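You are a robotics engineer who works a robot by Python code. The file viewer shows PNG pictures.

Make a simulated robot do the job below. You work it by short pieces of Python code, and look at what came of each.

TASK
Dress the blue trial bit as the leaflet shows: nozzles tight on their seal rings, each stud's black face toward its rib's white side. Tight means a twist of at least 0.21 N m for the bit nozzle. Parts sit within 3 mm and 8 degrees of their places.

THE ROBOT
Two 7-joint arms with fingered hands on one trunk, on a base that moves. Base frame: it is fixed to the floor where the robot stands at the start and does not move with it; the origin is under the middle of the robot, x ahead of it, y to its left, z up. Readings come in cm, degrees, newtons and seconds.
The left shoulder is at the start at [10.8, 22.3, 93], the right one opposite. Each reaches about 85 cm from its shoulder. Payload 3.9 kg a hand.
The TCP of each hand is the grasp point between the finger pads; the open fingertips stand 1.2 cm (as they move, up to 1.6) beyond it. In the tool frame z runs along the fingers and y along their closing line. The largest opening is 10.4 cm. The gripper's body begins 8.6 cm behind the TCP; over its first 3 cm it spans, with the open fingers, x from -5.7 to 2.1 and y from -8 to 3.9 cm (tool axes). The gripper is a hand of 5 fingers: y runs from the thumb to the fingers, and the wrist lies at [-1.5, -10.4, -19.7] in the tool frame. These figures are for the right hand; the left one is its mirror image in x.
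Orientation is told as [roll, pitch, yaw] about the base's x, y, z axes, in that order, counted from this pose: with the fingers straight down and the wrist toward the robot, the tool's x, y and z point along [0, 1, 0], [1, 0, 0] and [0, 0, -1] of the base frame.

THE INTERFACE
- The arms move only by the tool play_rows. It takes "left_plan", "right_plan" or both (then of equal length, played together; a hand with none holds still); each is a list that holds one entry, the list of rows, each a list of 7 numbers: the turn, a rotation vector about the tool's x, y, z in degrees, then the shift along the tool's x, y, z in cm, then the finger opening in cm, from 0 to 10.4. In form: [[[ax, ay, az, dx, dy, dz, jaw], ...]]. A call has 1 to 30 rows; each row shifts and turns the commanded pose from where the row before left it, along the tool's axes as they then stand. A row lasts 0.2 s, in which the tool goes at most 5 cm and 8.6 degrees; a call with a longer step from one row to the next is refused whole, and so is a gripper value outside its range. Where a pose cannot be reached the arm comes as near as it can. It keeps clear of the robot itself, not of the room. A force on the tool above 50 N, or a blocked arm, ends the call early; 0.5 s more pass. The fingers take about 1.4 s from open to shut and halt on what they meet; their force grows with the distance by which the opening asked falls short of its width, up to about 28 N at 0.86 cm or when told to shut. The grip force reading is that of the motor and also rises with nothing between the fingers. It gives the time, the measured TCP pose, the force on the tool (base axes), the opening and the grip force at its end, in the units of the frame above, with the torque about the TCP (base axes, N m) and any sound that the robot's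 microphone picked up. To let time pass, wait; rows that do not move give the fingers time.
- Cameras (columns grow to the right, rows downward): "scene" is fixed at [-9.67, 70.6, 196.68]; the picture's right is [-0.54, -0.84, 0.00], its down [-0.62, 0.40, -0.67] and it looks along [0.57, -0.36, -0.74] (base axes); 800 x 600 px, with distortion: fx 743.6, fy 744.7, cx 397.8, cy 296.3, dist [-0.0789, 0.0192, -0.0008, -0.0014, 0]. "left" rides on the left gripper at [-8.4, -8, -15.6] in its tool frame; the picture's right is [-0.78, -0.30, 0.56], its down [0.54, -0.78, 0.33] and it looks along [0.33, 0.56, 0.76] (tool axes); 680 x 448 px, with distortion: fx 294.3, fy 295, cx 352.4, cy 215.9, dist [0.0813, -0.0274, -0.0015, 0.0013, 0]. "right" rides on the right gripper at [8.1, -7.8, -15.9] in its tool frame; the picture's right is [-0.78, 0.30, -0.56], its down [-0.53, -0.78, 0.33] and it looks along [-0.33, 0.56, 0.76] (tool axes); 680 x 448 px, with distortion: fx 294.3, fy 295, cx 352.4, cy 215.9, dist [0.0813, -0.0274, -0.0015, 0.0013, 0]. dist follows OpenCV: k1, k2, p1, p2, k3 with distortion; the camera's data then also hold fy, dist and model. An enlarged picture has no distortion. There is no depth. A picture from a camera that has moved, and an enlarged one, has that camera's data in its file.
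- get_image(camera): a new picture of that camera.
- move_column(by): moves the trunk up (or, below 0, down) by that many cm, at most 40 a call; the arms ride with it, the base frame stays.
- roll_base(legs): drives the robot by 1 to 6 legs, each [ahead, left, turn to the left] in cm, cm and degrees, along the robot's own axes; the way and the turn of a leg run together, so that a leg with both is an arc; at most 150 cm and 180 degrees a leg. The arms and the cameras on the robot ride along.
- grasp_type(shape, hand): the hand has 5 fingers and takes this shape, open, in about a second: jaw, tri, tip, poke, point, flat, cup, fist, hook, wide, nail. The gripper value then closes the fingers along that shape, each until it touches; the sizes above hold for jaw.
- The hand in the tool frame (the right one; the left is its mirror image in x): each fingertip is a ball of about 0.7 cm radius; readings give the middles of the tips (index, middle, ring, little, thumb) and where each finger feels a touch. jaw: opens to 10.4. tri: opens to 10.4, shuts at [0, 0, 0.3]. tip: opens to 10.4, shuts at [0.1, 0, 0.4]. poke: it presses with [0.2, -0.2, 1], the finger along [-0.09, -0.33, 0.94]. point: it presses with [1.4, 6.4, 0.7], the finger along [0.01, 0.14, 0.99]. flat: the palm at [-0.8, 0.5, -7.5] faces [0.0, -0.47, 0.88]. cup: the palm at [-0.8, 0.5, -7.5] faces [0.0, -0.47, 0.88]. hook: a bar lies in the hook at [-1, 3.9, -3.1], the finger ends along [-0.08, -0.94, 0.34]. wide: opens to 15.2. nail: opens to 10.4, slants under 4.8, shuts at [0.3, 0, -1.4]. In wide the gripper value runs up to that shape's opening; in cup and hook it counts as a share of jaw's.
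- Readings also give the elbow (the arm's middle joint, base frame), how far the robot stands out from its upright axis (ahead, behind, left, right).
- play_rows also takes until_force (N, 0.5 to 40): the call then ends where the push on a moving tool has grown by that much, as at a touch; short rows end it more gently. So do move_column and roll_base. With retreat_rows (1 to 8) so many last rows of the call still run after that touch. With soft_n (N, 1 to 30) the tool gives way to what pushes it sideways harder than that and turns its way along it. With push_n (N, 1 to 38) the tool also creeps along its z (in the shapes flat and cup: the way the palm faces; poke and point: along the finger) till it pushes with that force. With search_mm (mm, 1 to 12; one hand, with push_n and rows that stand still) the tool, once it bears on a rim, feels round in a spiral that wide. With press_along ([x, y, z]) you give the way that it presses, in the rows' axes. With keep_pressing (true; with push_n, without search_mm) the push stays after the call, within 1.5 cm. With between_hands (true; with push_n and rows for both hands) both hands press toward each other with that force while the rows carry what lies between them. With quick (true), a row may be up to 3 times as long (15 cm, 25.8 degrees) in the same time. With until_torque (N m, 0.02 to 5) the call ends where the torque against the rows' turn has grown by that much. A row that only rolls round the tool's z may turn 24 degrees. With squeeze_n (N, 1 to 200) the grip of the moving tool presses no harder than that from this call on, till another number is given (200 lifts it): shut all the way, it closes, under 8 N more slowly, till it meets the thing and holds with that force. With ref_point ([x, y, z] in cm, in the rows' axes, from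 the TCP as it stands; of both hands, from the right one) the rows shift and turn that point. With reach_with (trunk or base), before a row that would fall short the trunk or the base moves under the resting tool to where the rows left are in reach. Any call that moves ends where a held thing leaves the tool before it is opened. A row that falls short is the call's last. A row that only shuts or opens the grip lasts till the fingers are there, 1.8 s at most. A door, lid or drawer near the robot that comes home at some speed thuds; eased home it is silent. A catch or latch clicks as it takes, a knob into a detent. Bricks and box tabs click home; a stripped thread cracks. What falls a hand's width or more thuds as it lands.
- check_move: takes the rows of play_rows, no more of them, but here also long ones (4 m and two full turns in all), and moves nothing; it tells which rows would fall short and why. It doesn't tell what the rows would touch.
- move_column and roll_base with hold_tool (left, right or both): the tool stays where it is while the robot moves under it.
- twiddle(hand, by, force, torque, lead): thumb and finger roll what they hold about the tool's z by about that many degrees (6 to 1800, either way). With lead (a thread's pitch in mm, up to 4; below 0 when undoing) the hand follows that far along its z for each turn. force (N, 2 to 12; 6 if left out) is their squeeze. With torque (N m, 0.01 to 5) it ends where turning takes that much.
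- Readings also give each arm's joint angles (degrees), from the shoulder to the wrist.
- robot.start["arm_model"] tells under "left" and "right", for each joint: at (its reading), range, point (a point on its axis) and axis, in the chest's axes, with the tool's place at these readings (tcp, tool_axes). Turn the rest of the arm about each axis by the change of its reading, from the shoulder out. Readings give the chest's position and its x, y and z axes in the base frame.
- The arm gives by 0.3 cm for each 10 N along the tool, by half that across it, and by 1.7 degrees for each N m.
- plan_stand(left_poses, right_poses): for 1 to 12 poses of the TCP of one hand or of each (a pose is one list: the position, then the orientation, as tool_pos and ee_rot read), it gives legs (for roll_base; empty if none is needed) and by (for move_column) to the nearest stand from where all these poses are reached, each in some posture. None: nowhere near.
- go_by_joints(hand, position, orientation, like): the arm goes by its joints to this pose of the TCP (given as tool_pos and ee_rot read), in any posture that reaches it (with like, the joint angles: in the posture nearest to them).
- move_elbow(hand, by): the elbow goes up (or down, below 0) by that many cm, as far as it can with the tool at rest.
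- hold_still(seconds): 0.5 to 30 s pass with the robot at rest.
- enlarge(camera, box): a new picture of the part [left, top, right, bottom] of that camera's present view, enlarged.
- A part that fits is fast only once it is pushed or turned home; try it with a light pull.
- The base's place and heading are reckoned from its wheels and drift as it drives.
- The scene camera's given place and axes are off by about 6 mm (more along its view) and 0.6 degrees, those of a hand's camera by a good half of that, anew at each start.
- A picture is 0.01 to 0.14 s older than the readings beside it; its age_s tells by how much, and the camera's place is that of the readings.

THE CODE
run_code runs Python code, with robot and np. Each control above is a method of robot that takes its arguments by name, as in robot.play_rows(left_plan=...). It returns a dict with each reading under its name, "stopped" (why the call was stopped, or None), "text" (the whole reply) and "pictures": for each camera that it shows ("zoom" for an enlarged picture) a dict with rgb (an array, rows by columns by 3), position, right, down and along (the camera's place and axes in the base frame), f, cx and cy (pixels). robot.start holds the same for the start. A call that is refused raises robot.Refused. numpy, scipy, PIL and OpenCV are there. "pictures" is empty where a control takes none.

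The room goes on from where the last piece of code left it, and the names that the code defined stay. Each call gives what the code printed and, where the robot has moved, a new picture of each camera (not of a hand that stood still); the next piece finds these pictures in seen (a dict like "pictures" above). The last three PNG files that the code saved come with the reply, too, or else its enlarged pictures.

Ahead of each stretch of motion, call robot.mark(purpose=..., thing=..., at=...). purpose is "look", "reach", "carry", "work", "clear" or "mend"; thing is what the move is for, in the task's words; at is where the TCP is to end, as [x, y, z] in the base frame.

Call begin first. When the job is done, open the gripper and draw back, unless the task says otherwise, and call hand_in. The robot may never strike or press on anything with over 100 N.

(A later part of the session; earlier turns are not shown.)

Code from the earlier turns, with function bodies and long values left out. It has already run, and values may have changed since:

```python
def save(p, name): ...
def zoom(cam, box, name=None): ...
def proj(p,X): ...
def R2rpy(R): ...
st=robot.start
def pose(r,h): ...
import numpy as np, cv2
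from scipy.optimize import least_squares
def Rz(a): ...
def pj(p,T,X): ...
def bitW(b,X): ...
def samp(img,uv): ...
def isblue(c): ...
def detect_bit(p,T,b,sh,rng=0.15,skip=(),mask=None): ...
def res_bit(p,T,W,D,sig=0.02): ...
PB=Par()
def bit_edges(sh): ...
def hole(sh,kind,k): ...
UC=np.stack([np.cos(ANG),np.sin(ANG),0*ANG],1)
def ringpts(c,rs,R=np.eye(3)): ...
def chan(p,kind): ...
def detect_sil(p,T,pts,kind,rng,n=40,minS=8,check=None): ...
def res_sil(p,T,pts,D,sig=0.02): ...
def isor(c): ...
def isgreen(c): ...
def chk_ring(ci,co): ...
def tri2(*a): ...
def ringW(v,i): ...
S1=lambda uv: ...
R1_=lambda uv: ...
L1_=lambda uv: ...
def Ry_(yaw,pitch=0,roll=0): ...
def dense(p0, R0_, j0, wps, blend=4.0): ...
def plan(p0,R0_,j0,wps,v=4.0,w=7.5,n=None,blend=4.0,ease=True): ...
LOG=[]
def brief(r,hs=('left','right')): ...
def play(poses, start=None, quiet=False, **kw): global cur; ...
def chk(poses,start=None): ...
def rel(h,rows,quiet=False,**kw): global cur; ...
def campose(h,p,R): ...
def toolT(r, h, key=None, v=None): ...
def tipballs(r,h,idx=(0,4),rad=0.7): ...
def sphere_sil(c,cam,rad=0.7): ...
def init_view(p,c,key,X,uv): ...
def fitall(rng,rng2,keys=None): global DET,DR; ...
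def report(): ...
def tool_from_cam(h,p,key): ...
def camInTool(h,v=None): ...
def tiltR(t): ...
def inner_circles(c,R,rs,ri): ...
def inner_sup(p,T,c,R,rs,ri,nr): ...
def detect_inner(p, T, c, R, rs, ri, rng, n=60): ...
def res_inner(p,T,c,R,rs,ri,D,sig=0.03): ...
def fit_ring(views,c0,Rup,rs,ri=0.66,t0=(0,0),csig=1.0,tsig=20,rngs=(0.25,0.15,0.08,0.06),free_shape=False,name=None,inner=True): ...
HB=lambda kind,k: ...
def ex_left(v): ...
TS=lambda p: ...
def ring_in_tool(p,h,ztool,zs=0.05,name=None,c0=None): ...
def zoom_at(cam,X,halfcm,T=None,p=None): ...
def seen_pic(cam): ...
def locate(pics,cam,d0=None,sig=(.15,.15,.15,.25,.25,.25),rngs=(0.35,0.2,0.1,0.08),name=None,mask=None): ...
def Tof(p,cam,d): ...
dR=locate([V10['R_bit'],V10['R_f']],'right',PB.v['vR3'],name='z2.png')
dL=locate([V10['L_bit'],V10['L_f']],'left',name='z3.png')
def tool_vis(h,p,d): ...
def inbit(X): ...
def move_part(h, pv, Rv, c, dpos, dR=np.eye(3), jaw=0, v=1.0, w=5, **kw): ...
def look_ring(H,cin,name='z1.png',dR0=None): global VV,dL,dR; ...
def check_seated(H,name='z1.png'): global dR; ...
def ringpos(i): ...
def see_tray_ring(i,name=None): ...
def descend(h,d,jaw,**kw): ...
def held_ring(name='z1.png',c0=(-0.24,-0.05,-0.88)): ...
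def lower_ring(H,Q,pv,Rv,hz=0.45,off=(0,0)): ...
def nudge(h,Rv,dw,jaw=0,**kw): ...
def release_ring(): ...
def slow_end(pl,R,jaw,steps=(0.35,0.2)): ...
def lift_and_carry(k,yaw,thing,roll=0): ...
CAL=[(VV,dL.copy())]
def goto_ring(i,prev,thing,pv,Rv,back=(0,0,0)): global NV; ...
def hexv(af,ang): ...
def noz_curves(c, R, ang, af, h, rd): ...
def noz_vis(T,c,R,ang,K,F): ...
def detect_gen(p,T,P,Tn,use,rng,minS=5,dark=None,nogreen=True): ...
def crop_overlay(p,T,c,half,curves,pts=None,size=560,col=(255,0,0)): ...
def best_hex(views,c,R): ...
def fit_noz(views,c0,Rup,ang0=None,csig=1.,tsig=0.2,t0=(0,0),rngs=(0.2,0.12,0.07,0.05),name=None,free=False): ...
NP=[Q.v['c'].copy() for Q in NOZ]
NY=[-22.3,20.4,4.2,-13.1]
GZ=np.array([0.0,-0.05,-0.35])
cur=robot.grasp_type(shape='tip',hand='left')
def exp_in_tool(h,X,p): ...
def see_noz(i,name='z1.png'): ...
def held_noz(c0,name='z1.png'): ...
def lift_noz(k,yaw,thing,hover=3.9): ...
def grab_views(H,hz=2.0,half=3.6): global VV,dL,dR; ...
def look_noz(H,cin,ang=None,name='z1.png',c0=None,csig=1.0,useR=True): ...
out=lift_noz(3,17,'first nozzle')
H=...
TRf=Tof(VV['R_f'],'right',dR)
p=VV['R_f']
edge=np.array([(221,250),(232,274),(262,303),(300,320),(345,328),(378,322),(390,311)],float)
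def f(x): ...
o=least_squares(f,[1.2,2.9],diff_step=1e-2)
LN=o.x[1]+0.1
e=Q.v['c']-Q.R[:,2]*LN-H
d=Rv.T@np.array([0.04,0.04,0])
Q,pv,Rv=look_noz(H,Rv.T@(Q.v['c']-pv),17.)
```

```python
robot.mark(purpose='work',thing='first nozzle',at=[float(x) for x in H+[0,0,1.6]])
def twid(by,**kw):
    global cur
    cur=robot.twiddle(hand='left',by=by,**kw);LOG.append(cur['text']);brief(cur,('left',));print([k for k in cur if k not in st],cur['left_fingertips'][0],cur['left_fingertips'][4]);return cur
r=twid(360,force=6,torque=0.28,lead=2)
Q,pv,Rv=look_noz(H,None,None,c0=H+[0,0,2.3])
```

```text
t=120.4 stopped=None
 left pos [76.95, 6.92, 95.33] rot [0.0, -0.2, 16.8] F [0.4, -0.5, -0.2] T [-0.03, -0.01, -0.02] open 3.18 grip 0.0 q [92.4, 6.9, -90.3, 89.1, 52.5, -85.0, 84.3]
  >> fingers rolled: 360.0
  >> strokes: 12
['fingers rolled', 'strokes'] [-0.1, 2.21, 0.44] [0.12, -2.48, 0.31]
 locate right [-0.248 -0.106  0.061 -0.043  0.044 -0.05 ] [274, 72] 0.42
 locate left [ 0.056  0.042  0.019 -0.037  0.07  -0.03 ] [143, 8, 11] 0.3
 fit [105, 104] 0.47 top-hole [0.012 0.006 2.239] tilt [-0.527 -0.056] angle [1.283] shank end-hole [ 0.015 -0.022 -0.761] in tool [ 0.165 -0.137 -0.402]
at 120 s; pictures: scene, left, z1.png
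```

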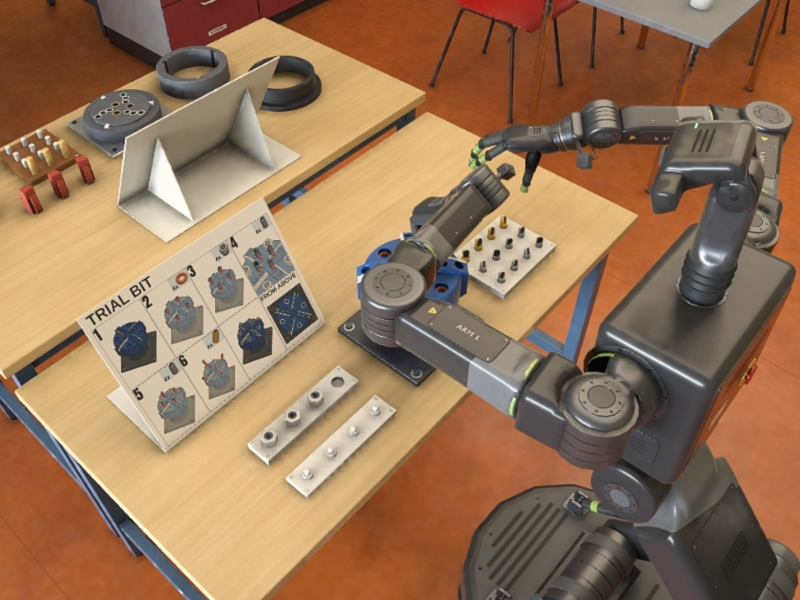

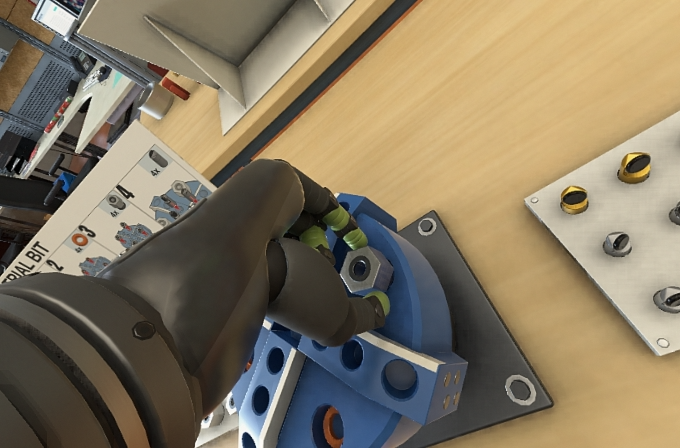

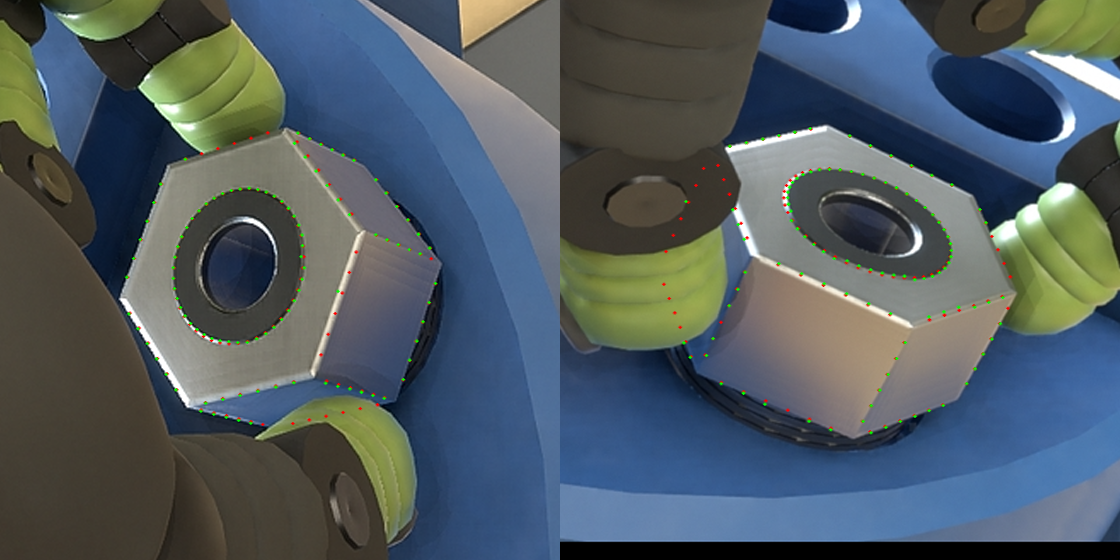

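```python
r=twid(720,force=6,torque=0.28,lead=2)
Q,pv,Rv=look_noz(H,None,None,c0=H+[0,0,2.0])
```

```text
t=162.2 stopped=None
 left pos [76.76, 6.93, 95.12] rot [0.0, -0.2, 16.8] F [-0.9, -0.5, -1.0] T [-0.01, 0.0, -0.02] open 3.42 grip 0.0 q [92.1, 7.0, -90.4, 89.1, 52.2, -84.9, 84.4]
  >> left_mean force: [-0.19, 0.08, -0.02]
  >> right_mean force: [-0.04, -0.08, 0.14]
  >> fingers rolled: 720.0
  >> strokes: 20
['left_mean force', 'right_mean force', 'fingers rolled', 'strokes'] [-0.05, 2.35, 0.35] [0.06, -2.62, 0.29]
 locate right [-0.231 -0.118  0.054 -0.056  0.034 -0.073] [247, 51] 0.44
 locate left [-0.021  0.061  0.045 -0.086  0.18   0.005] [138, 9, 3] 0.26
 fit [113, 106] 0.49 top-hole [ 0.006 -0.005  1.88 ] tilt [-0.743  0.084] angle [-0.363] shank end-hole [ 0.002 -0.044 -1.119] in tool [ 0.108 -0.143 -0.298]
at 162 s; pictures: scene, z1.png
```

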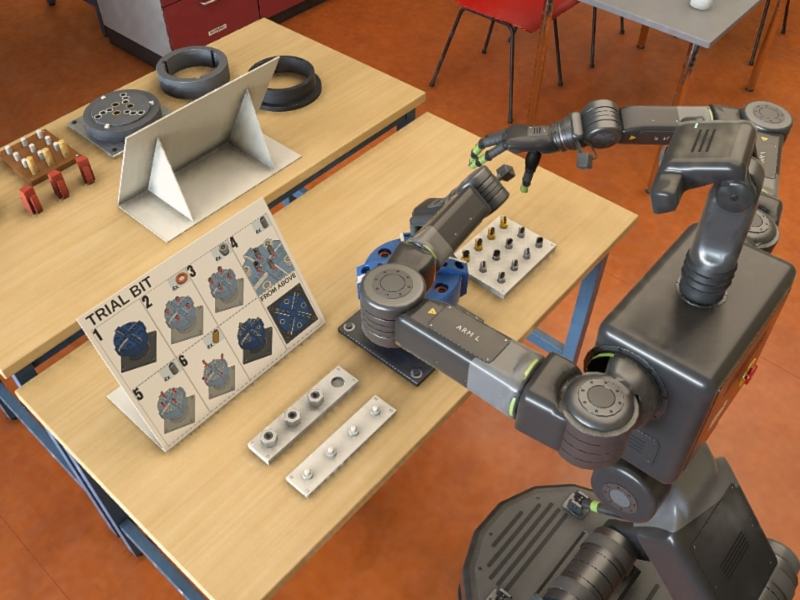

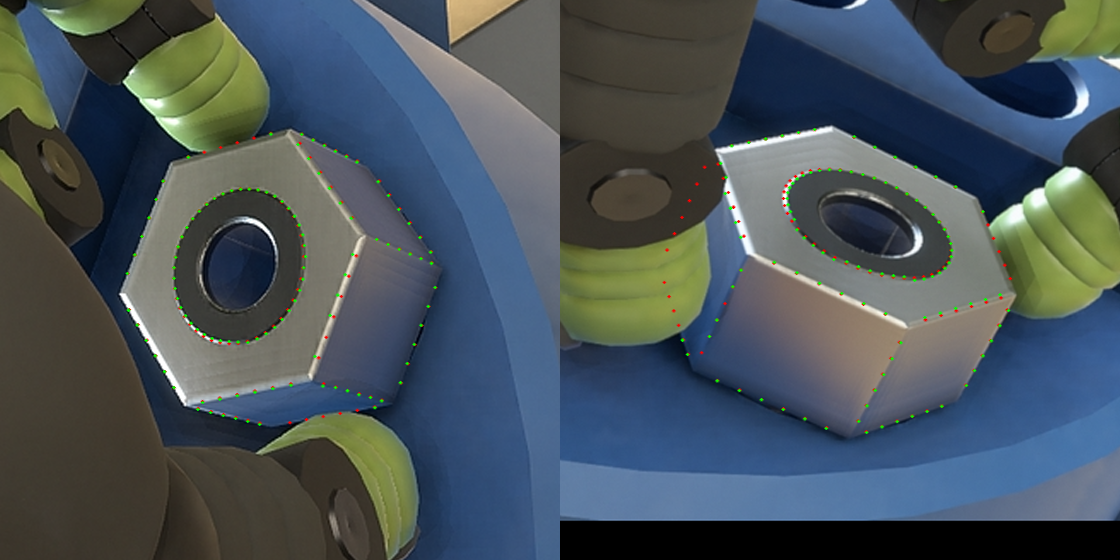

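```python
def turn_poses(pv,Rv,axis_pt,angs,jaws,cin_to=None):
    ci0=Rv.T@(axis_pt-pv);ps=[];n=len(angs)
    for i,(a,j) in enumerate(zip(angs,jaws)):
        ci=ci0 if cin_to is None else ci0+(np.array(cin_to)-ci0)*min(1,(i+1)/max(1,n-1))
        R=Rz(a)@Rv;ps.append((axis_pt-R@ci,R,j))
    return ps
def wrist_grip(H,Q,pv,Rv,lead=-3):
    top=np.r_[H[:2],Q.v['c'][2]];y=R2rpy(Rv)[2];da=((Q.v['a'][0]+lead-y)+40)%60-40
    n=max(1,int(np.ceil(abs(da)/8)));ps=turn_poses(pv,Rv,top,list(np.linspace(0,da,n+1)[1:])+[da],[3.6]*n+[3.6],cin_to=[0.05,-0.1,-0.38]);ps=ps[:-1] if n>1 else ps[-1:]
    ps.append((ps[-1][0],ps[-1][1],0))
    play({'left':ps},start={'left':(pv,Rv)},squeeze_n=22);return top,ps[-1][0],ps[-1][1]
def wrist_turn(top,p,R,deg,step=3,tq=0.27):
    n=int(deg/step);ps=turn_poses(p,R,top,-step*np.arange(1,n+1),[0]*n)
    c_=chk({'left':ps},start={'left':(p,R)})
    if not c_.startswith('every'): print(c_);return
    return play({'left':ps},start={'left':(p,R)},until_torque=tq)
top,p1,R1=wrist_grip(H,Q,pv,Rv);print(cur['left_fingertips'])
r=wrist_turn(top,p1,R1,75);print(cur['left_fingertips'])
Q,pv,Rv=look_noz(H,None,None,c0=H+[0,0,1.88])
```

```text
t=164.6 stopped=None
 left pos [76.83, 7.14, 94.97] rot [0.1, -0.1, -3.0] F [0.9, 1.3, -0.5] T [0.01, 0.04, 0.0] open 2.17 grip 21.7 q [91.1, 12.6, -89.3, 92.1, 54.8, -72.7, 65.2]
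  >> left_touch: [[-0.11, 1.39, 0.39], -, -, -, [-0.14, -1.49, 0.33]]
  >> left joints allow a turn about the tool's z of: [120.0, -100.0]
[[-0.11, 1.71, 0.41], [0.86, -0.38, -5.26], [2.52, -0.63, -6.06], [3.49, -0.75, -6.66], [-0.15, -1.92, 0.13]]
t=169.9 stopped=stopped in row 12 (left hand): the torque grew by the amount asked; the commanded pose is now the measured one
 left pos [76.98, 6.9, 95.02] rot [0.3, -0.3, -34.5] F [-1.0, 3.8, -0.3] T [0.05, -0.02, 0.27] open 1.97 grip 22.1 q [89.5, 17.1, -86.8, 87.7, 72.3, -57.2, 23.5]
  >> left_touch: [[-0.19, 1.24, 0.4], -, -, -, [-0.07, -1.45, 0.27]]
  >> left joints allow a turn about the tool's z of: [90.0, -130.0]
  >> stopped in row 12 (left hand): the torque grew by the amount asked; the commanded pose is now the measured one
[[-0.11, 1.71, 0.41], [0.73, -0.24, -5.87], [2.48, -0.42, -6.59], [3.7, -0.45, -7.05], [-0.22, -2.0, 0.32]]
 locate right [-0.256 -0.127  0.071 -0.061  0.032 -0.066] [211, 57] 0.4
 locate left [ 0.167  0.018 -0.023 -0.155  0.036  0.041] [181, 70, 21, 41] 0.25
 fit [74, 95] 0.39 top-hole [0.016 0.003 1.853] tilt [ 0.297 -0.082] angle [34.828] shank end-hole [ 0.02   0.019 -1.147] in tool [-0.001 -0.131 -0.387]
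at 170 s; pictures: scene, left, z1.png
```

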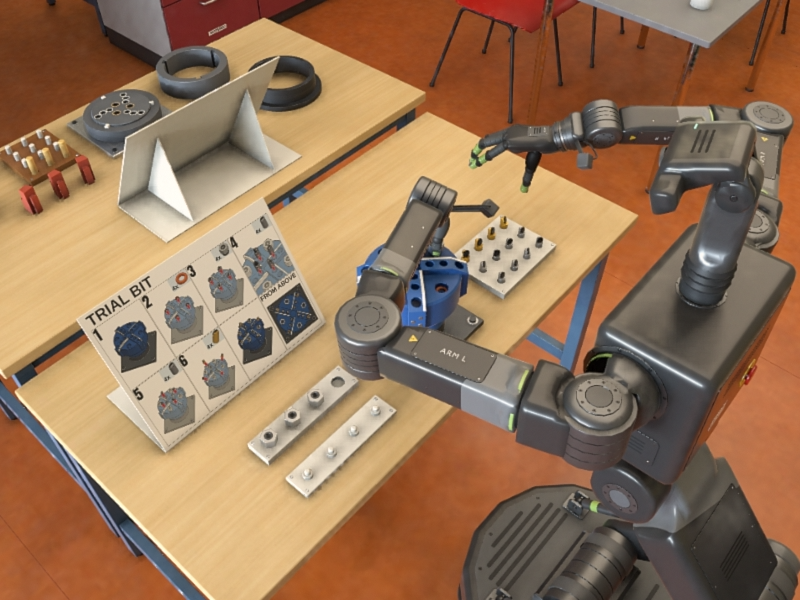

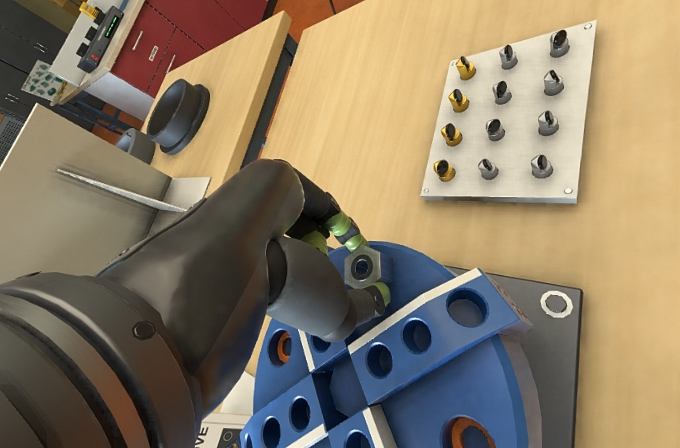

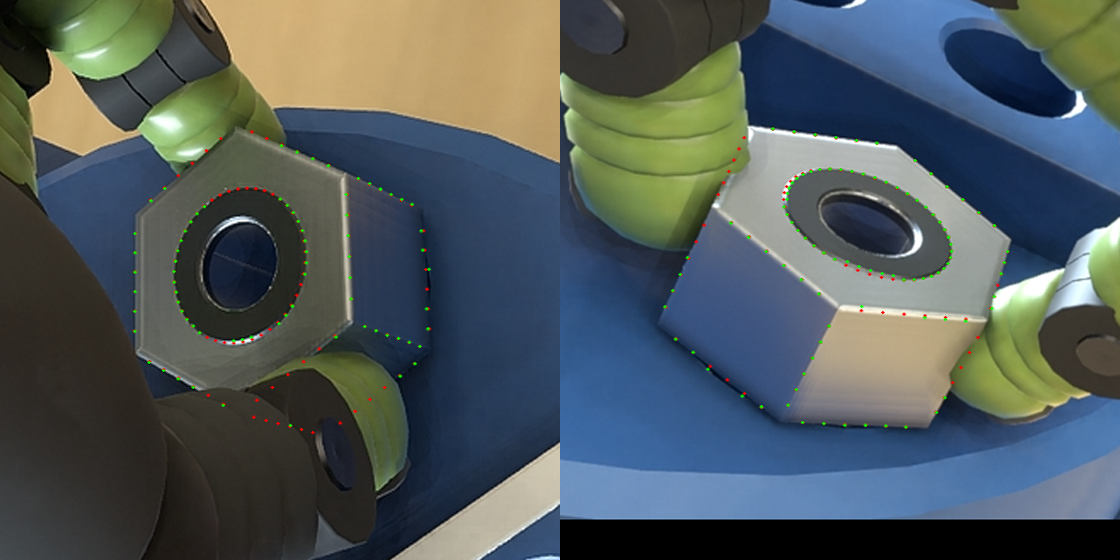

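```python
CAL.append((VV,dL.copy()))
STV=[(zoom('left',[415,15,605,210]),'left',dL.copy()),(zoom('left',[420,110,590,210]),'left',dL.copy()),(zoom('left',[440,20,600,120]),'left',dL.copy()),(zoom('right',[55,320,300,447]),'right',dR.copy()),(zoom('scene',[445,205,578,305]),'scene',np.zeros(6))]
def goto_noz(i,prev,thing,pv,Rv):
    robot.mark(purpose='clear',thing=prev,at=[float(x) for x in pv+[0,0,5]]);RZ_=Ry_(NY[i]);tg=NP[i]-RZ_@GZ
    rel('left',[[0,0,0,0,0,0,3.7]],quiet=True)
    y0=R2rpy(Rv)[2];mid=np.array([tg[0]+1,tg[1]-3,100.0]);
    pl=slow_end(plan(pv,Rv,3.7,[(pv+[0,0,5.2],Rv,3.7,3),(mid,Ry_(NY[i]+0.3*(y0-NY[i])),4.2,8),(tg+[0,0,7],RZ_,4.2),(tg+[0,0,2.8],RZ_,4.2)],v=4.2),RZ_,4.2)
    c_=chk({'left':pl},start={'left':(pv,Rv)});print(len(pl),c_)
    if not c_.startswith('every'): return None
    robot.mark(purpose='reach',thing=thing,at=[float(x) for x in tg])
    play({'left':pl},start={'left':(pv,Rv)});c=see_noz(i,None)
    d=c-GZ;d[:2]*=0.6;descend('left',d,4.2);c=see_noz(i,None)
    if np.abs(c-GZ).max()<0.25:
        rel('left',[[0,0,0,0,0,0,0]],squeeze_n=10);return held_noz(c)
Q=goto_noz(1,'first nozzle','second nozzle',pv,Rv)
```

```text
17 every row is in reach
t=175.3 stopped=None
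 left pos [67.97, 40.12, 81.36] rot [-0.3, 0.0, 20.0] F [-0.5, -0.4, 0.5] T [-0.01, 0.01, 0.0] open 3.87 grip 0.0 q [74.5, 56.6, -91.8, 102.5, 41.4, -55.5, 66.5]
  >> left joints allow a turn about the tool's z of: [190.0, -140.0]
 nozzle top in tool: expected [ 0.09  -0.304  1.783] seen [ 0.045 -0.332  1.784] angle [21.312] [103] 0.33
t=176.4 stopped=None
 left pos [67.73, 40.0, 79.34] rot [-0.3, 0.0, 20.0] F [0.7, 0.6, -0.4] T [0.0, 0.03, 0.01] open 3.87 grip 0.0 q [73.5, 56.0, -94.0, 101.3, 39.0, -53.2, 68.8]
  >> left joints allow a turn about the tool's z of: [30.0, -140.0]
 nozzle top in tool: expected [ 0.053 -0.029 -0.258] seen [-0.06  -0.079 -0.257] angle [21.512] [105] 0.36
t=177.6 stopped=None
 left pos [67.73, 40.01, 79.35] rot [-0.3, 0.0, 20.0] F [-0.5, 0.2, -0.1] T [-0.01, 0.01, -0.04] open 2.04 grip 9.7 q [73.5, 56.0, -94.0, 101.3, 39.0, -53.3, 68.7]
  >> left_mean force: [0.19, 0.17, 0.27]
  >> left_touch: [[-0.01, 1.3, 0.39], -, -, -, [-0.05, -1.48, 0.32]]
  >> right_mean force: [0.16, -0.2, -0.1]
  >> left joints allow a turn about the tool's z of: [30.0, -140.0]
 held [-0.076 -0.168 -0.24 ] tilt [ 0.205 -0.801] angle [30.606] [95] 0.34
at 178 s; pictures: scene, left, z1.png
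```

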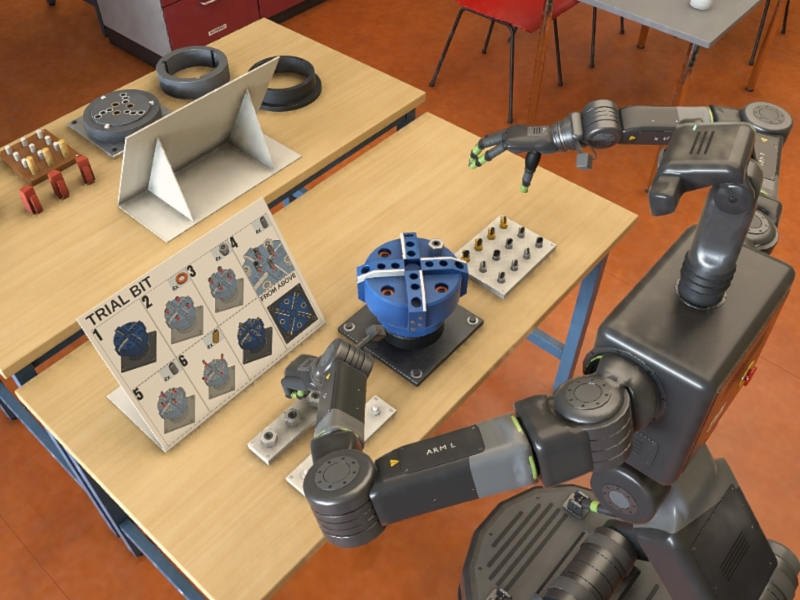

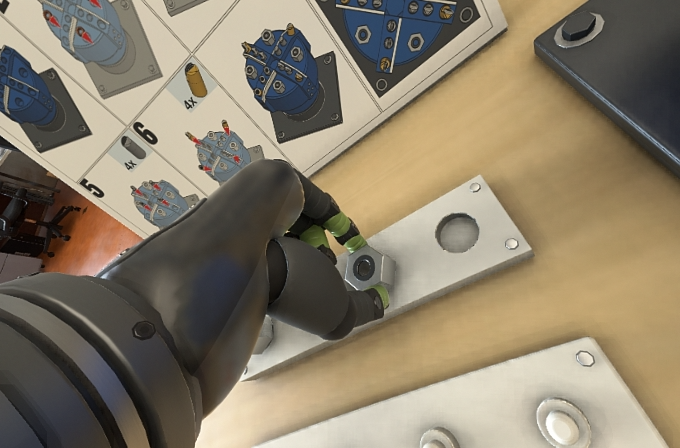

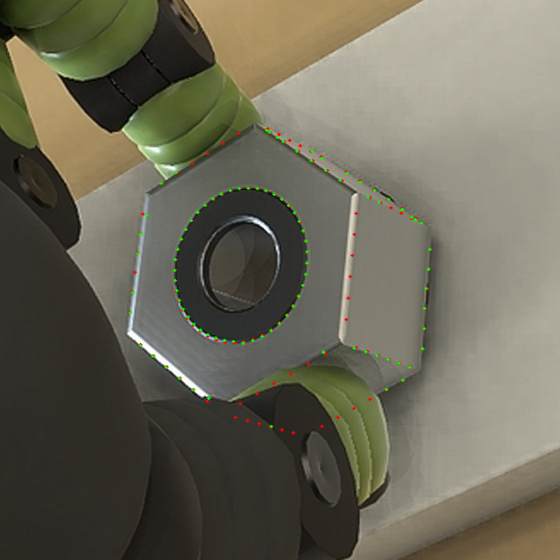

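```python
zoom('left',[60,0,500,240],'z0.png');LEAF=zoom('left',[310,0,470,105]);LEAF2=zoom('left',[90,30,340,230])
def lower_noz(H,Q,pv,Rv):
    e=Q.v['c']-Q.R[:,2]*LN-H;n=np.linalg.norm(e[:2]);g=max(0.5,(n-0.07)/n)
    descend('left',Rv.T@np.array([-g*e[0],-g*e[1],0.25-e[2]]),0)
    return look_noz(H,Rv.T@(Q.v['c']-pv),Q.v['a'][0])
out=lift_noz(0,17,'second nozzle')
if out:
    H,cin=out;Q,pv,Rv=look_noz(H,cin,17.);Q,pv,Rv=lower_noz(H,Q,pv,Rv)
save(LEAF,'z2.png');save(LEAF2,'z3.png')
```

```text
t=178.8 stopped=None
 left pos [67.77, 39.95, 82.58] rot [-0.3, 0.0, 20.0] F [-1.0, -0.7, -0.8] T [0.03, 0.0, 0.03] open 2.05 grip 10.0 q [76.3, 57.4, -92.3, 104.1, 42.5, -56.6, 66.5]
  >> left_touch: [[0.01, 1.26, 0.37], -, -, -, [0.05, -1.52, 0.34]]
  >> left joints allow a turn about the tool's z of: [190.0, -140.0]
 held [-0.091 -0.156 -0.322] tilt [6.556 3.735] angle [31.787] [75] 0.53
16 every row is in reach
t=182.8 stopped=None
 left pos [81.6, 16.24, 96.94] rot [0.4, -0.1, 17.0] F [0.2, -0.2, -1.8] T [0.0, 0.02, -0.01] open 2.06 grip 9.7 q [92.6, 15.0, -88.0, 81.3, 54.7, -78.1, 70.0]
  >> left_touch: [[0.01, 1.31, 0.33], -, -, -, [0.03, -1.46, 0.37]]
  >> left joints allow a turn about the tool's z of: [110.0, -80.0]
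 locate right [-0.076 -0.255  0.011  0.027  0.089 -0.044] [337, 94] 0.45
 locate left [-0.089  0.142  0.087 -0.127  0.196 -0.004] [127, 111, 74, 76] 0.23
 fit [96, 94] 0.52 top-hole [0.084 0.07  3.622] tilt [0.556 0.245] angle [17.651] shank end-hole [0.071 0.099 0.623] in tool [-0.106 -0.162 -0.217]
t=183.8 stopped=None
 left pos [81.59, 15.98, 96.52] rot [0.4, -0.1, 17.0] F [0.4, -0.2, -2.5] T [0.01, -0.02, 0.0] open 2.04 grip 9.4 q [92.2, 15.0, -88.2, 81.6, 54.2, -78.0, 70.5]
  >> left_touch: [[0.01, 1.24, 0.37], -, -, -, [-0.06, -1.5, 0.28]]
  >> left joints allow a turn about the tool's z of: [110.0, -80.0]
 locate right [-0.087 -0.246  0.006  0.035  0.09  -0.038] [329, 93] 0.43
 locate left [-0.058 -0.009  0.094  0.067  0.137 -0.018] [129, 107, 68, 81] 0.23
 fit [98, 89] 0.53 top-hole [-0.025 -0.037  3.184] tilt [0.48  0.075] angle [17.91] shank end-hole [-0.029 -0.011  0.184] in tool [-0.103 -0.158 -0.218]
at 184 s; pictures: scene, left, z1.png, z2.png, z3.png
```

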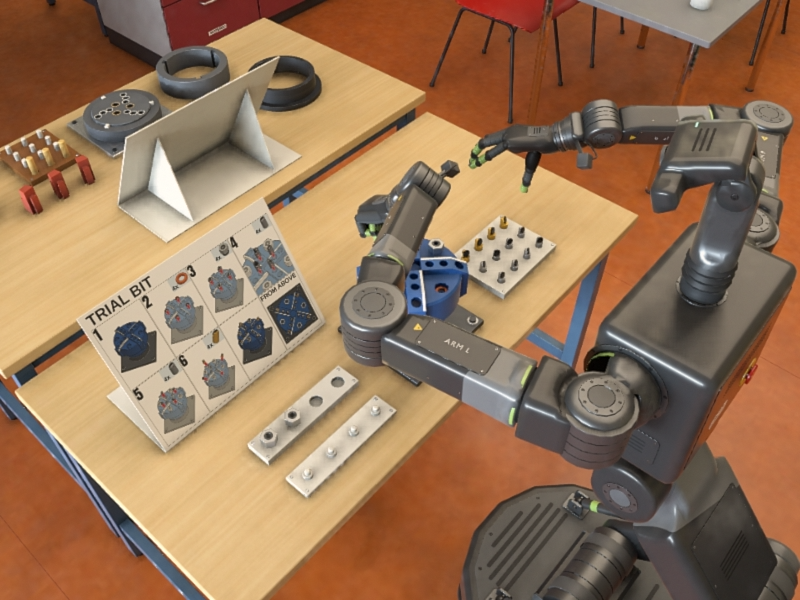

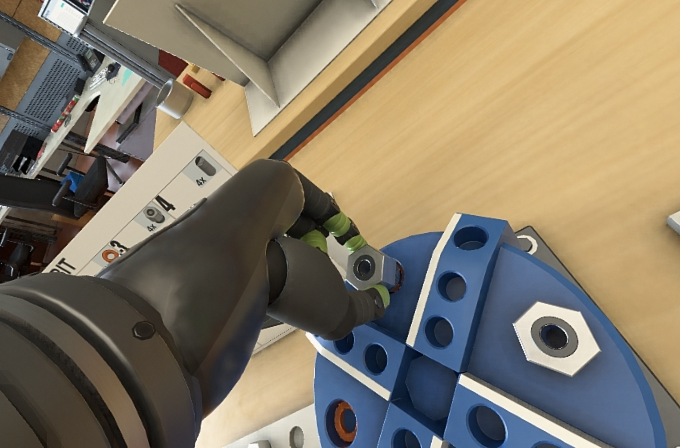

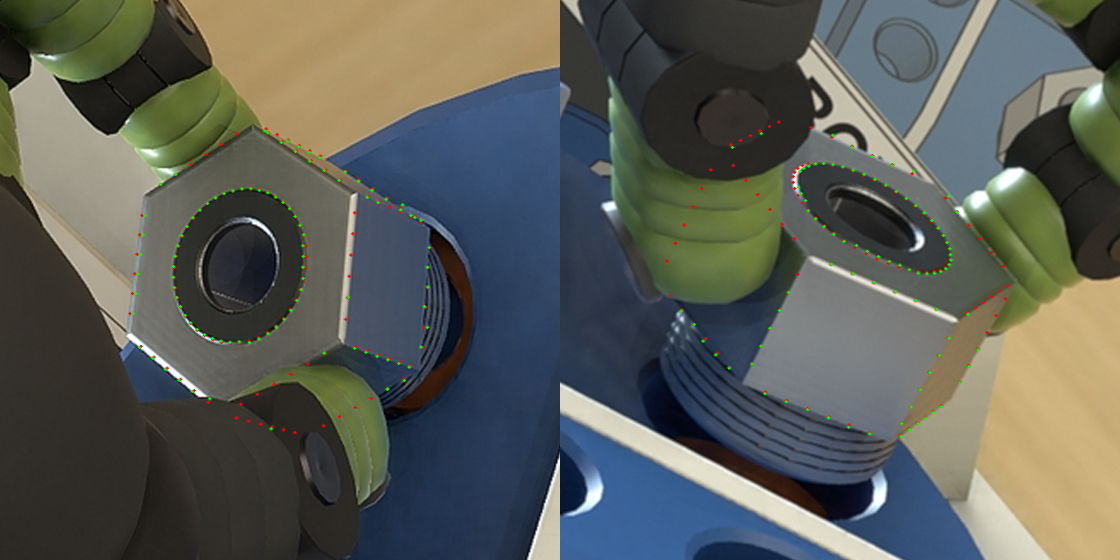

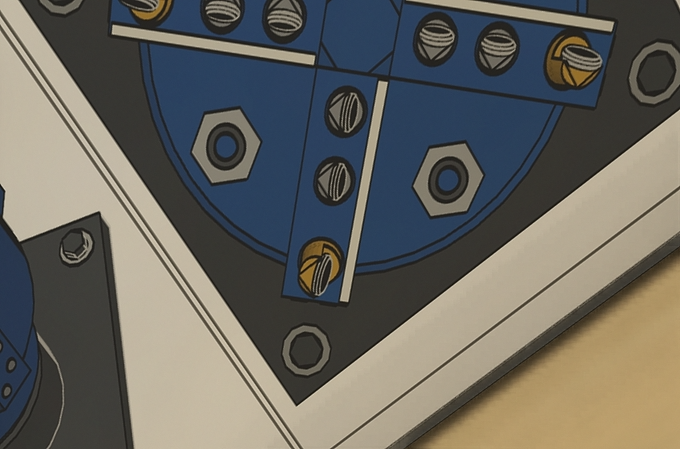

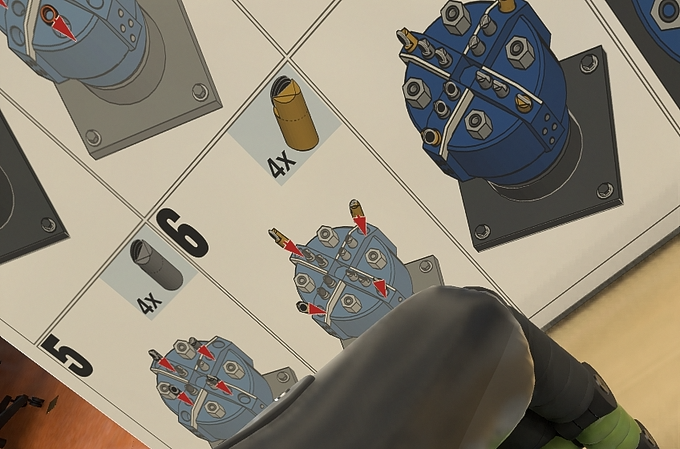

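```python
def seat_noz(H,Q,pv,Rv):
    e=Q.v['c']-Q.R[:,2]*LN-H;d=Rv.T@np.array([-0.5*e[0],-0.5*e[1],0])
    rel('left',[[0,0,0,d[0],d[1],0.2,0]]+[[0,0,0,0,0,0.15,0]]*8,until_force=3)
    return look_noz(H,Rv.T@(Q.v['c']-pv),Q.v['a'][0])
def seated_ok(Q,H): return (Q.v['c']-H)[2]<2.56 and np.abs(Q.v['t']).max()<2.5 and np.abs((Q.v['c']-H)[:2]).max()<0.12
Q,pv,Rv=seat_noz(H,Q,pv,Rv)
if seated_ok(Q,H):
    robot.mark(purpose='work',thing='second nozzle',at=[float(x) for x in H+[0,0,1.6]])
    r=twid(1020,force=6,torque=0.28,lead=2)
    Q,pv,Rv=look_noz(H,None,None,c0=H+[0,0,1.95])
```

```text
t=185.4 stopped=stopped in row 6 (left hand): the force on the tool changed by as much as was asked; the commanded pose now lies on the row's line, as far along as the tool got
 left pos [81.55, 16.1, 95.88] rot [0.4, -0.1, 17.0] F [2.2, -0.3, -1.3] T [0.0, -0.05, 0.01] open 2.05 grip 9.4 q [91.5, 15.1, -88.4, 81.8, 53.5, -77.6, 70.8]
  >> left_touch: [[0.01, 1.31, 0.38], -, -, -, [-0.14, -1.51, 0.34]]
  >> left joints allow a turn about the tool's z of: [110.0, -80.0]
  >> stopped in row 6 (left hand): the force on the tool changed by as much as was asked; the commanded pose now lies on the row's line, as far along as the tool got
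 locate right [-0.084 -0.248  0.01   0.035  0.087 -0.034] [329, 92] 0.45
 locate left [-0.007  0.007  0.094  0.066  0.101 -0.078] [132, 110, 56, 84] 0.28
 fit [98, 90] 0.53 top-hole [0.026 0.013 2.424] tilt [-0.723  0.293] angle [18.176] shank end-hole [ 0.01  -0.025 -0.576] in tool [-0.106 -0.084 -0.175]
t=240.9 stopped=None
 left pos [81.6, 16.22, 95.49] rot [0.4, -0.1, 17.0] F [-0.2, -1.1, -0.1] T [0.02, 0.0, 0.03] open 2.98 grip 0.1 q [91.1, 15.1, -88.5, 81.7, 53.1, -77.3, 70.9]
  >> fingers rolled: 1019.0
  >> strokes: 28
['fingers rolled', 'strokes'] [0.03, 2.24, 0.43] [0.01, -2.48, 0.27]
 locate right [-0.082 -0.241 -0.     0.036  0.092 -0.034] [321, 91] 0.41
 locate left [-0.002  0.132  0.087 -0.079  0.115 -0.071] [122, 103, 48, 79] 0.23
 fit [107, 93] 0.45 top-hole [ 0.014 -0.003  1.856] tilt [-0.434  0.189] angle [2.051] shank end-hole [ 0.005 -0.026 -1.144] in tool [-0.181 -0.096 -0.016]
at 241 s; pictures: scene, left, z1.png
```

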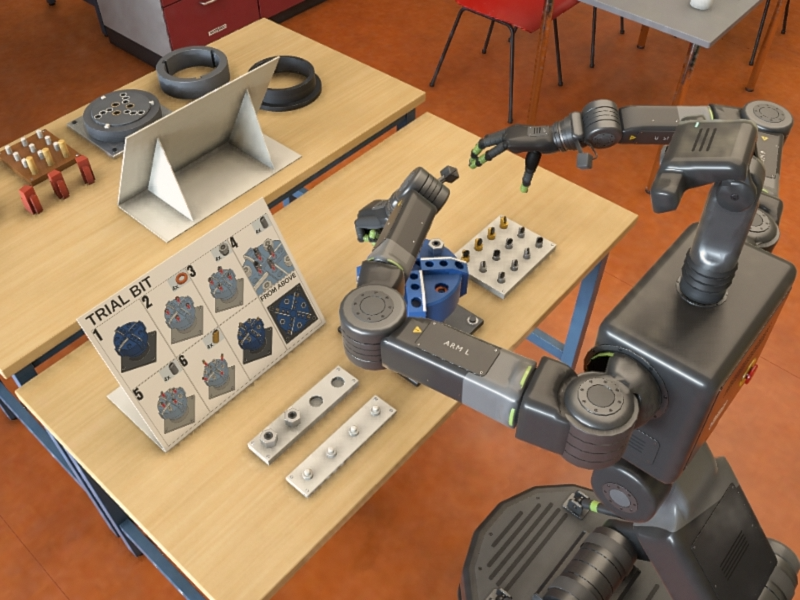

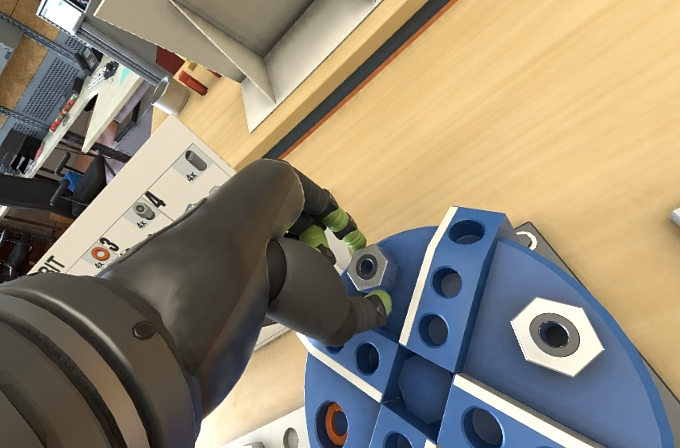

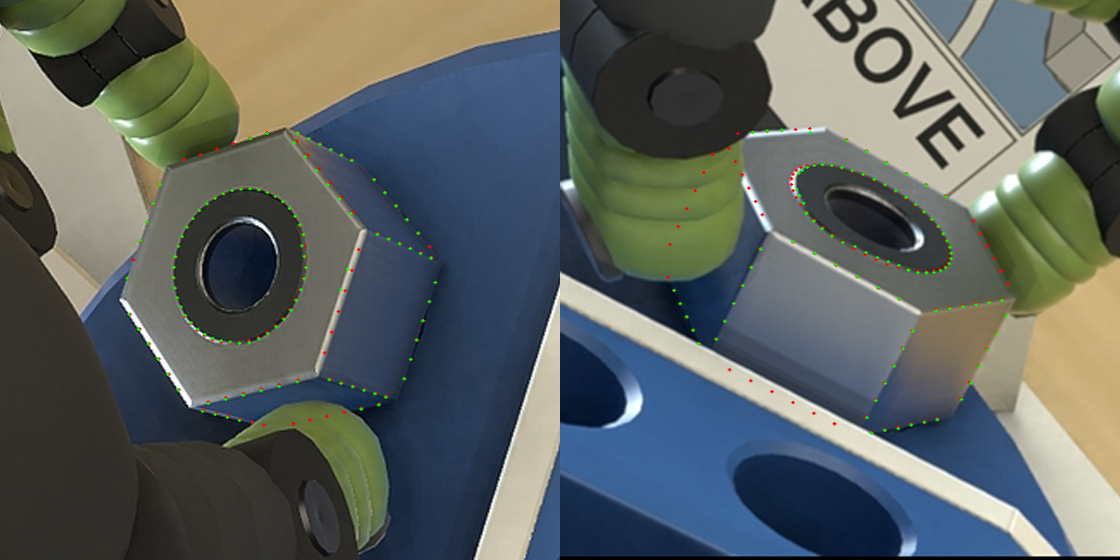

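```python
top,p1,R1=wrist_grip(H,Q,pv,Rv)
r=wrist_turn(top,p1,R1,75,tq=0.28)
Q,pv,Rv=look_noz(H,None,None,c0=H+[0,0,1.85])
```

```text
t=243.2 stopped=None
 left pos [81.69, 16.04, 94.96] rot [0.2, 0.2, -0.5] F [0.3, 1.6, -0.7] T [0.03, 0.01, 0.1] open 2.55 grip 22.6 q [89.5, 18.8, -86.8, 82.1, 58.2, -67.0, 51.8]
  >> left_touch: [[-0.18, 1.22, 0.4], -, -, -, [-0.02, -1.59, 0.2]]
  >> left joints allow a turn about the tool's z of: [90.0, -100.0]
t=248.3 stopped=stopped in row 15 (left hand): the torque grew by the amount asked; the commanded pose is now the measured one
 left pos [81.65, 15.87, 94.91] rot [0.5, -0.3, -41.3] F [-2.7, 0.5, -0.5] T [-0.01, -0.06, 0.25] open 2.17 grip 22.3 q [85.7, 20.4, -79.6, 71.5, 86.1, -58.1, -9.0]
  >> left_touch: [[-0.07, 1.3, 0.33], -, -, -, [0.09, -1.61, 0.2]]
  >> left joints allow a turn about the tool's z of: [50.0, -140.0]
  >> stopped in row 15 (left hand): the torque grew by the amount asked; the commanded pose is now the measured one
 locate right [-0.113 -0.231  0.096 -0.035 -0.006 -0.113] [335, 100] 0.44
 locate left [-0.055 -0.015 -0.065 -0.037  0.087 -0.003] [78, 59, 204, 100, 86] 0.41
 fit [64, 91] 0.47 top-hole [ 0.03  -0.009  1.84 ] tilt [0.132 0.165] angle [27.41] shank end-hole [ 0.021 -0.002 -1.16 ] in tool [ 0.074 -0.163 -0.429]
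at 248 s; pictures: scene, left, z1.png
```

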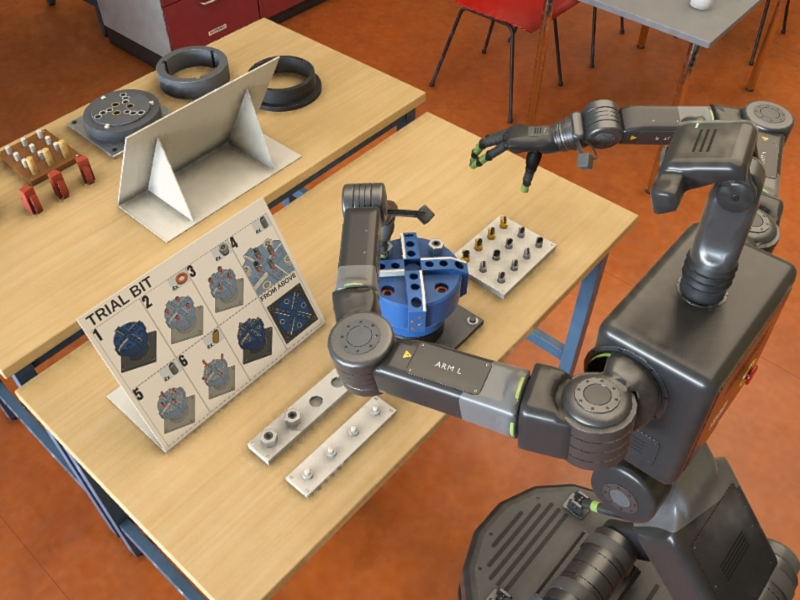

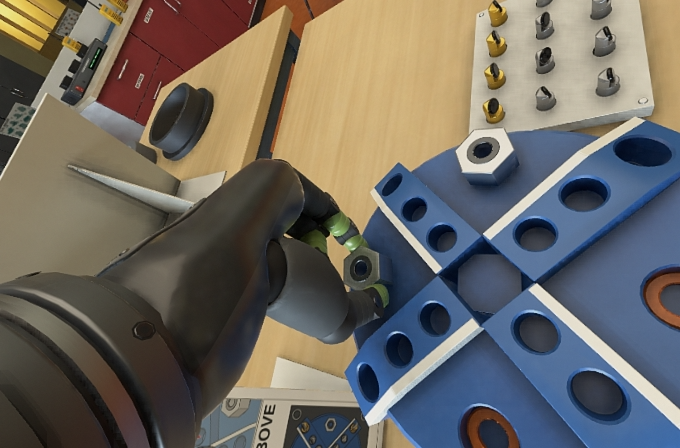

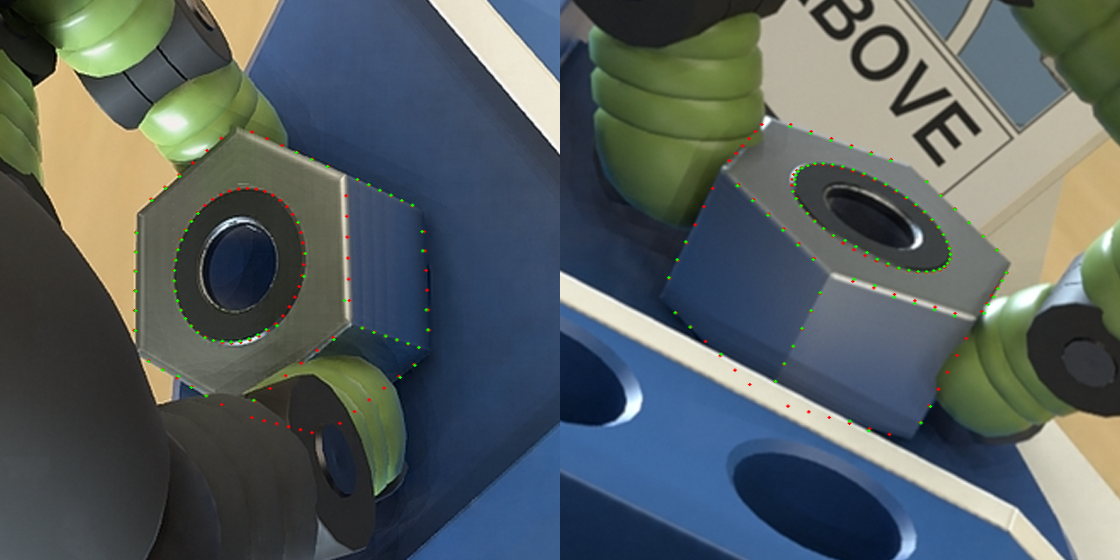

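```python
def top_up(H,Q,pv,Rv,deg=7):
    top=np.r_[H[:2],Q.v['c'][2]];ps=turn_poses(pv,Rv,top,[-deg/3,-2*deg/3,-deg],[0]*3)
    play({'left':ps},start={'left':(pv,Rv)});return look_noz(H,None,None,c0=H+[0,0,1.85])
Q,pv,Rv=top_up(H,Q,pv,Rv);CAL.append((VV,dL.copy()))
```

```text
t=249.2 stopped=None
 left pos [81.73, 15.98, 94.99] rot [0.4, -0.2, -48.3] F [-2.4, 1.2, -0.3] T [0.02, 0.0, 0.36] open 2.18 grip 21.9 q [85.0, 19.1, -77.5, 67.5, 90.9, -60.6, -20.2]
  >> left_touch: [[-0.19, 1.32, 0.44], -, -, -, [-0.28, -1.55, 0.36]]
  >> left joints allow a turn about the tool's z of: [40.0, -150.0]
 locate right [-0.016 -0.236  0.093 -0.031  0.011  0.028] [334, 92] 0.41
 locate left [ 0.032 -0.049 -0.076 -0.014  0.092 -0.088] [72, 90, 199, 78, 83] 0.37
 fit [70, 92] 0.48 top-hole [ 0.023 -0.011  1.843] tilt [ 0.036 -0.036] angle [27.203] shank end-hole [ 0.025 -0.009 -1.157] in tool [-0.078 -0.206 -0.408]
at 249 s; pictures: scene, left, z1.png
```

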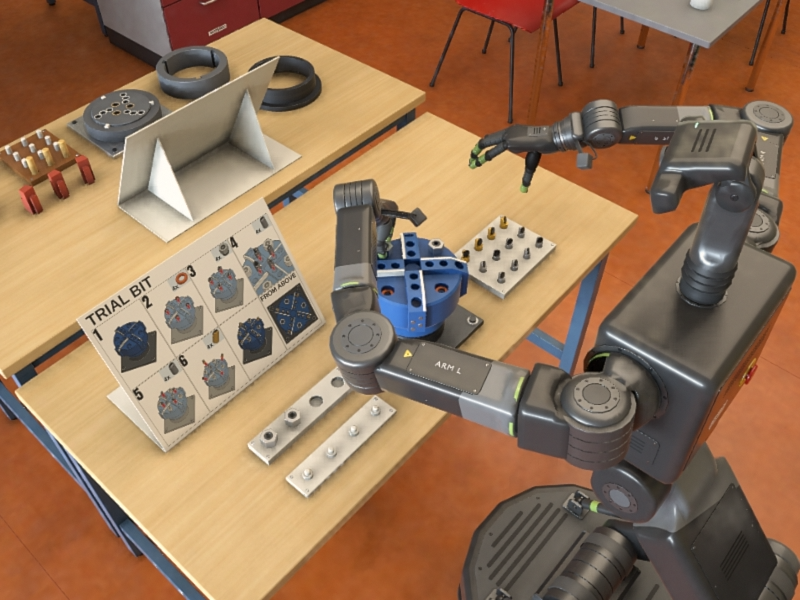

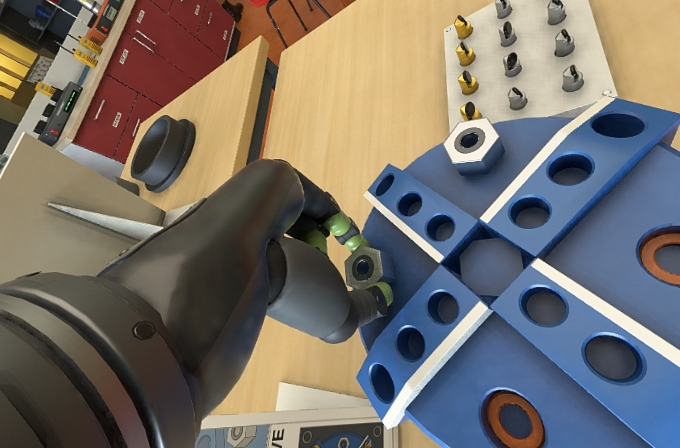

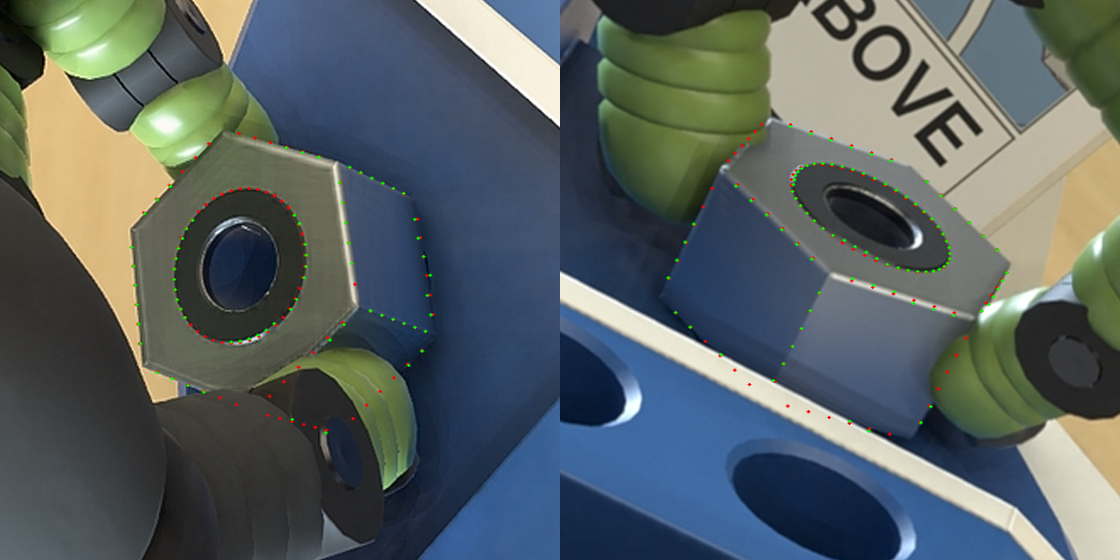

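```python
STV+=[(zoom('left',[435,0,620,130]),'left',dL.copy())]
Q=goto_noz(2,'second nozzle','third nozzle',pv,Rv)
```

```text
17 every row is in reach
t=255.2 stopped=None
 left pos [66.23, 45.77, 81.49] rot [0.1, -0.2, 3.4] F [-0.2, 0.6, 0.1] T [0.0, 0.0, -0.03] open 4.09 grip 0.2 q [68.0, 64.1, -83.6, 95.2, 59.8, -40.9, 29.0]
  >> left joints allow a turn about the tool's z of: [120.0, -190.0]
 nozzle top in tool: expected [-0.059 -0.348  1.789] seen [-0.116 -0.404  1.792] angle [4.325] [107] 0.39
t=256.2 stopped=None
 left pos [66.09, 45.78, 79.3] rot [0.2, -0.2, 3.4] F [0.3, -0.7, 0.8] T [0.02, 0.0, 0.01] open 4.09 grip 0.0 q [65.7, 63.2, -83.9, 93.8, 57.7, -38.6, 30.0]
  >> left joints allow a turn about the tool's z of: [10.0, -180.0]
 nozzle top in tool: expected [ 0.038 -0.198 -0.262] seen [-0.055 -0.241 -0.26 ] angle [4.228] [111] 0.32
t=257.8 stopped=None
 left pos [66.07, 45.78, 79.27] rot [0.1, -0.2, 3.4] F [0.2, 0.0, -0.2] T [-0.01, -0.01, -0.03] open 2.46 grip 9.7 q [65.6, 63.2, -83.9, 93.8, 57.6, -38.6, 30.1]
  >> left_mean force: [0.02, 0.02, -0.02]
  >> left_touch: [[0.0, 1.21, 0.53], -, -, -, [0.01, -1.59, 0.28]]
  >> right_mean force: [0.18, 0.02, 0.15]
  >> left joints allow a turn about the tool's z of: [10.0, -180.0]
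 held [-0.051 -0.211 -0.252] tilt [ 0.861 -0.496] angle [30.504] [95] 0.34
at 258 s; pictures: scene, left, z1.png
```

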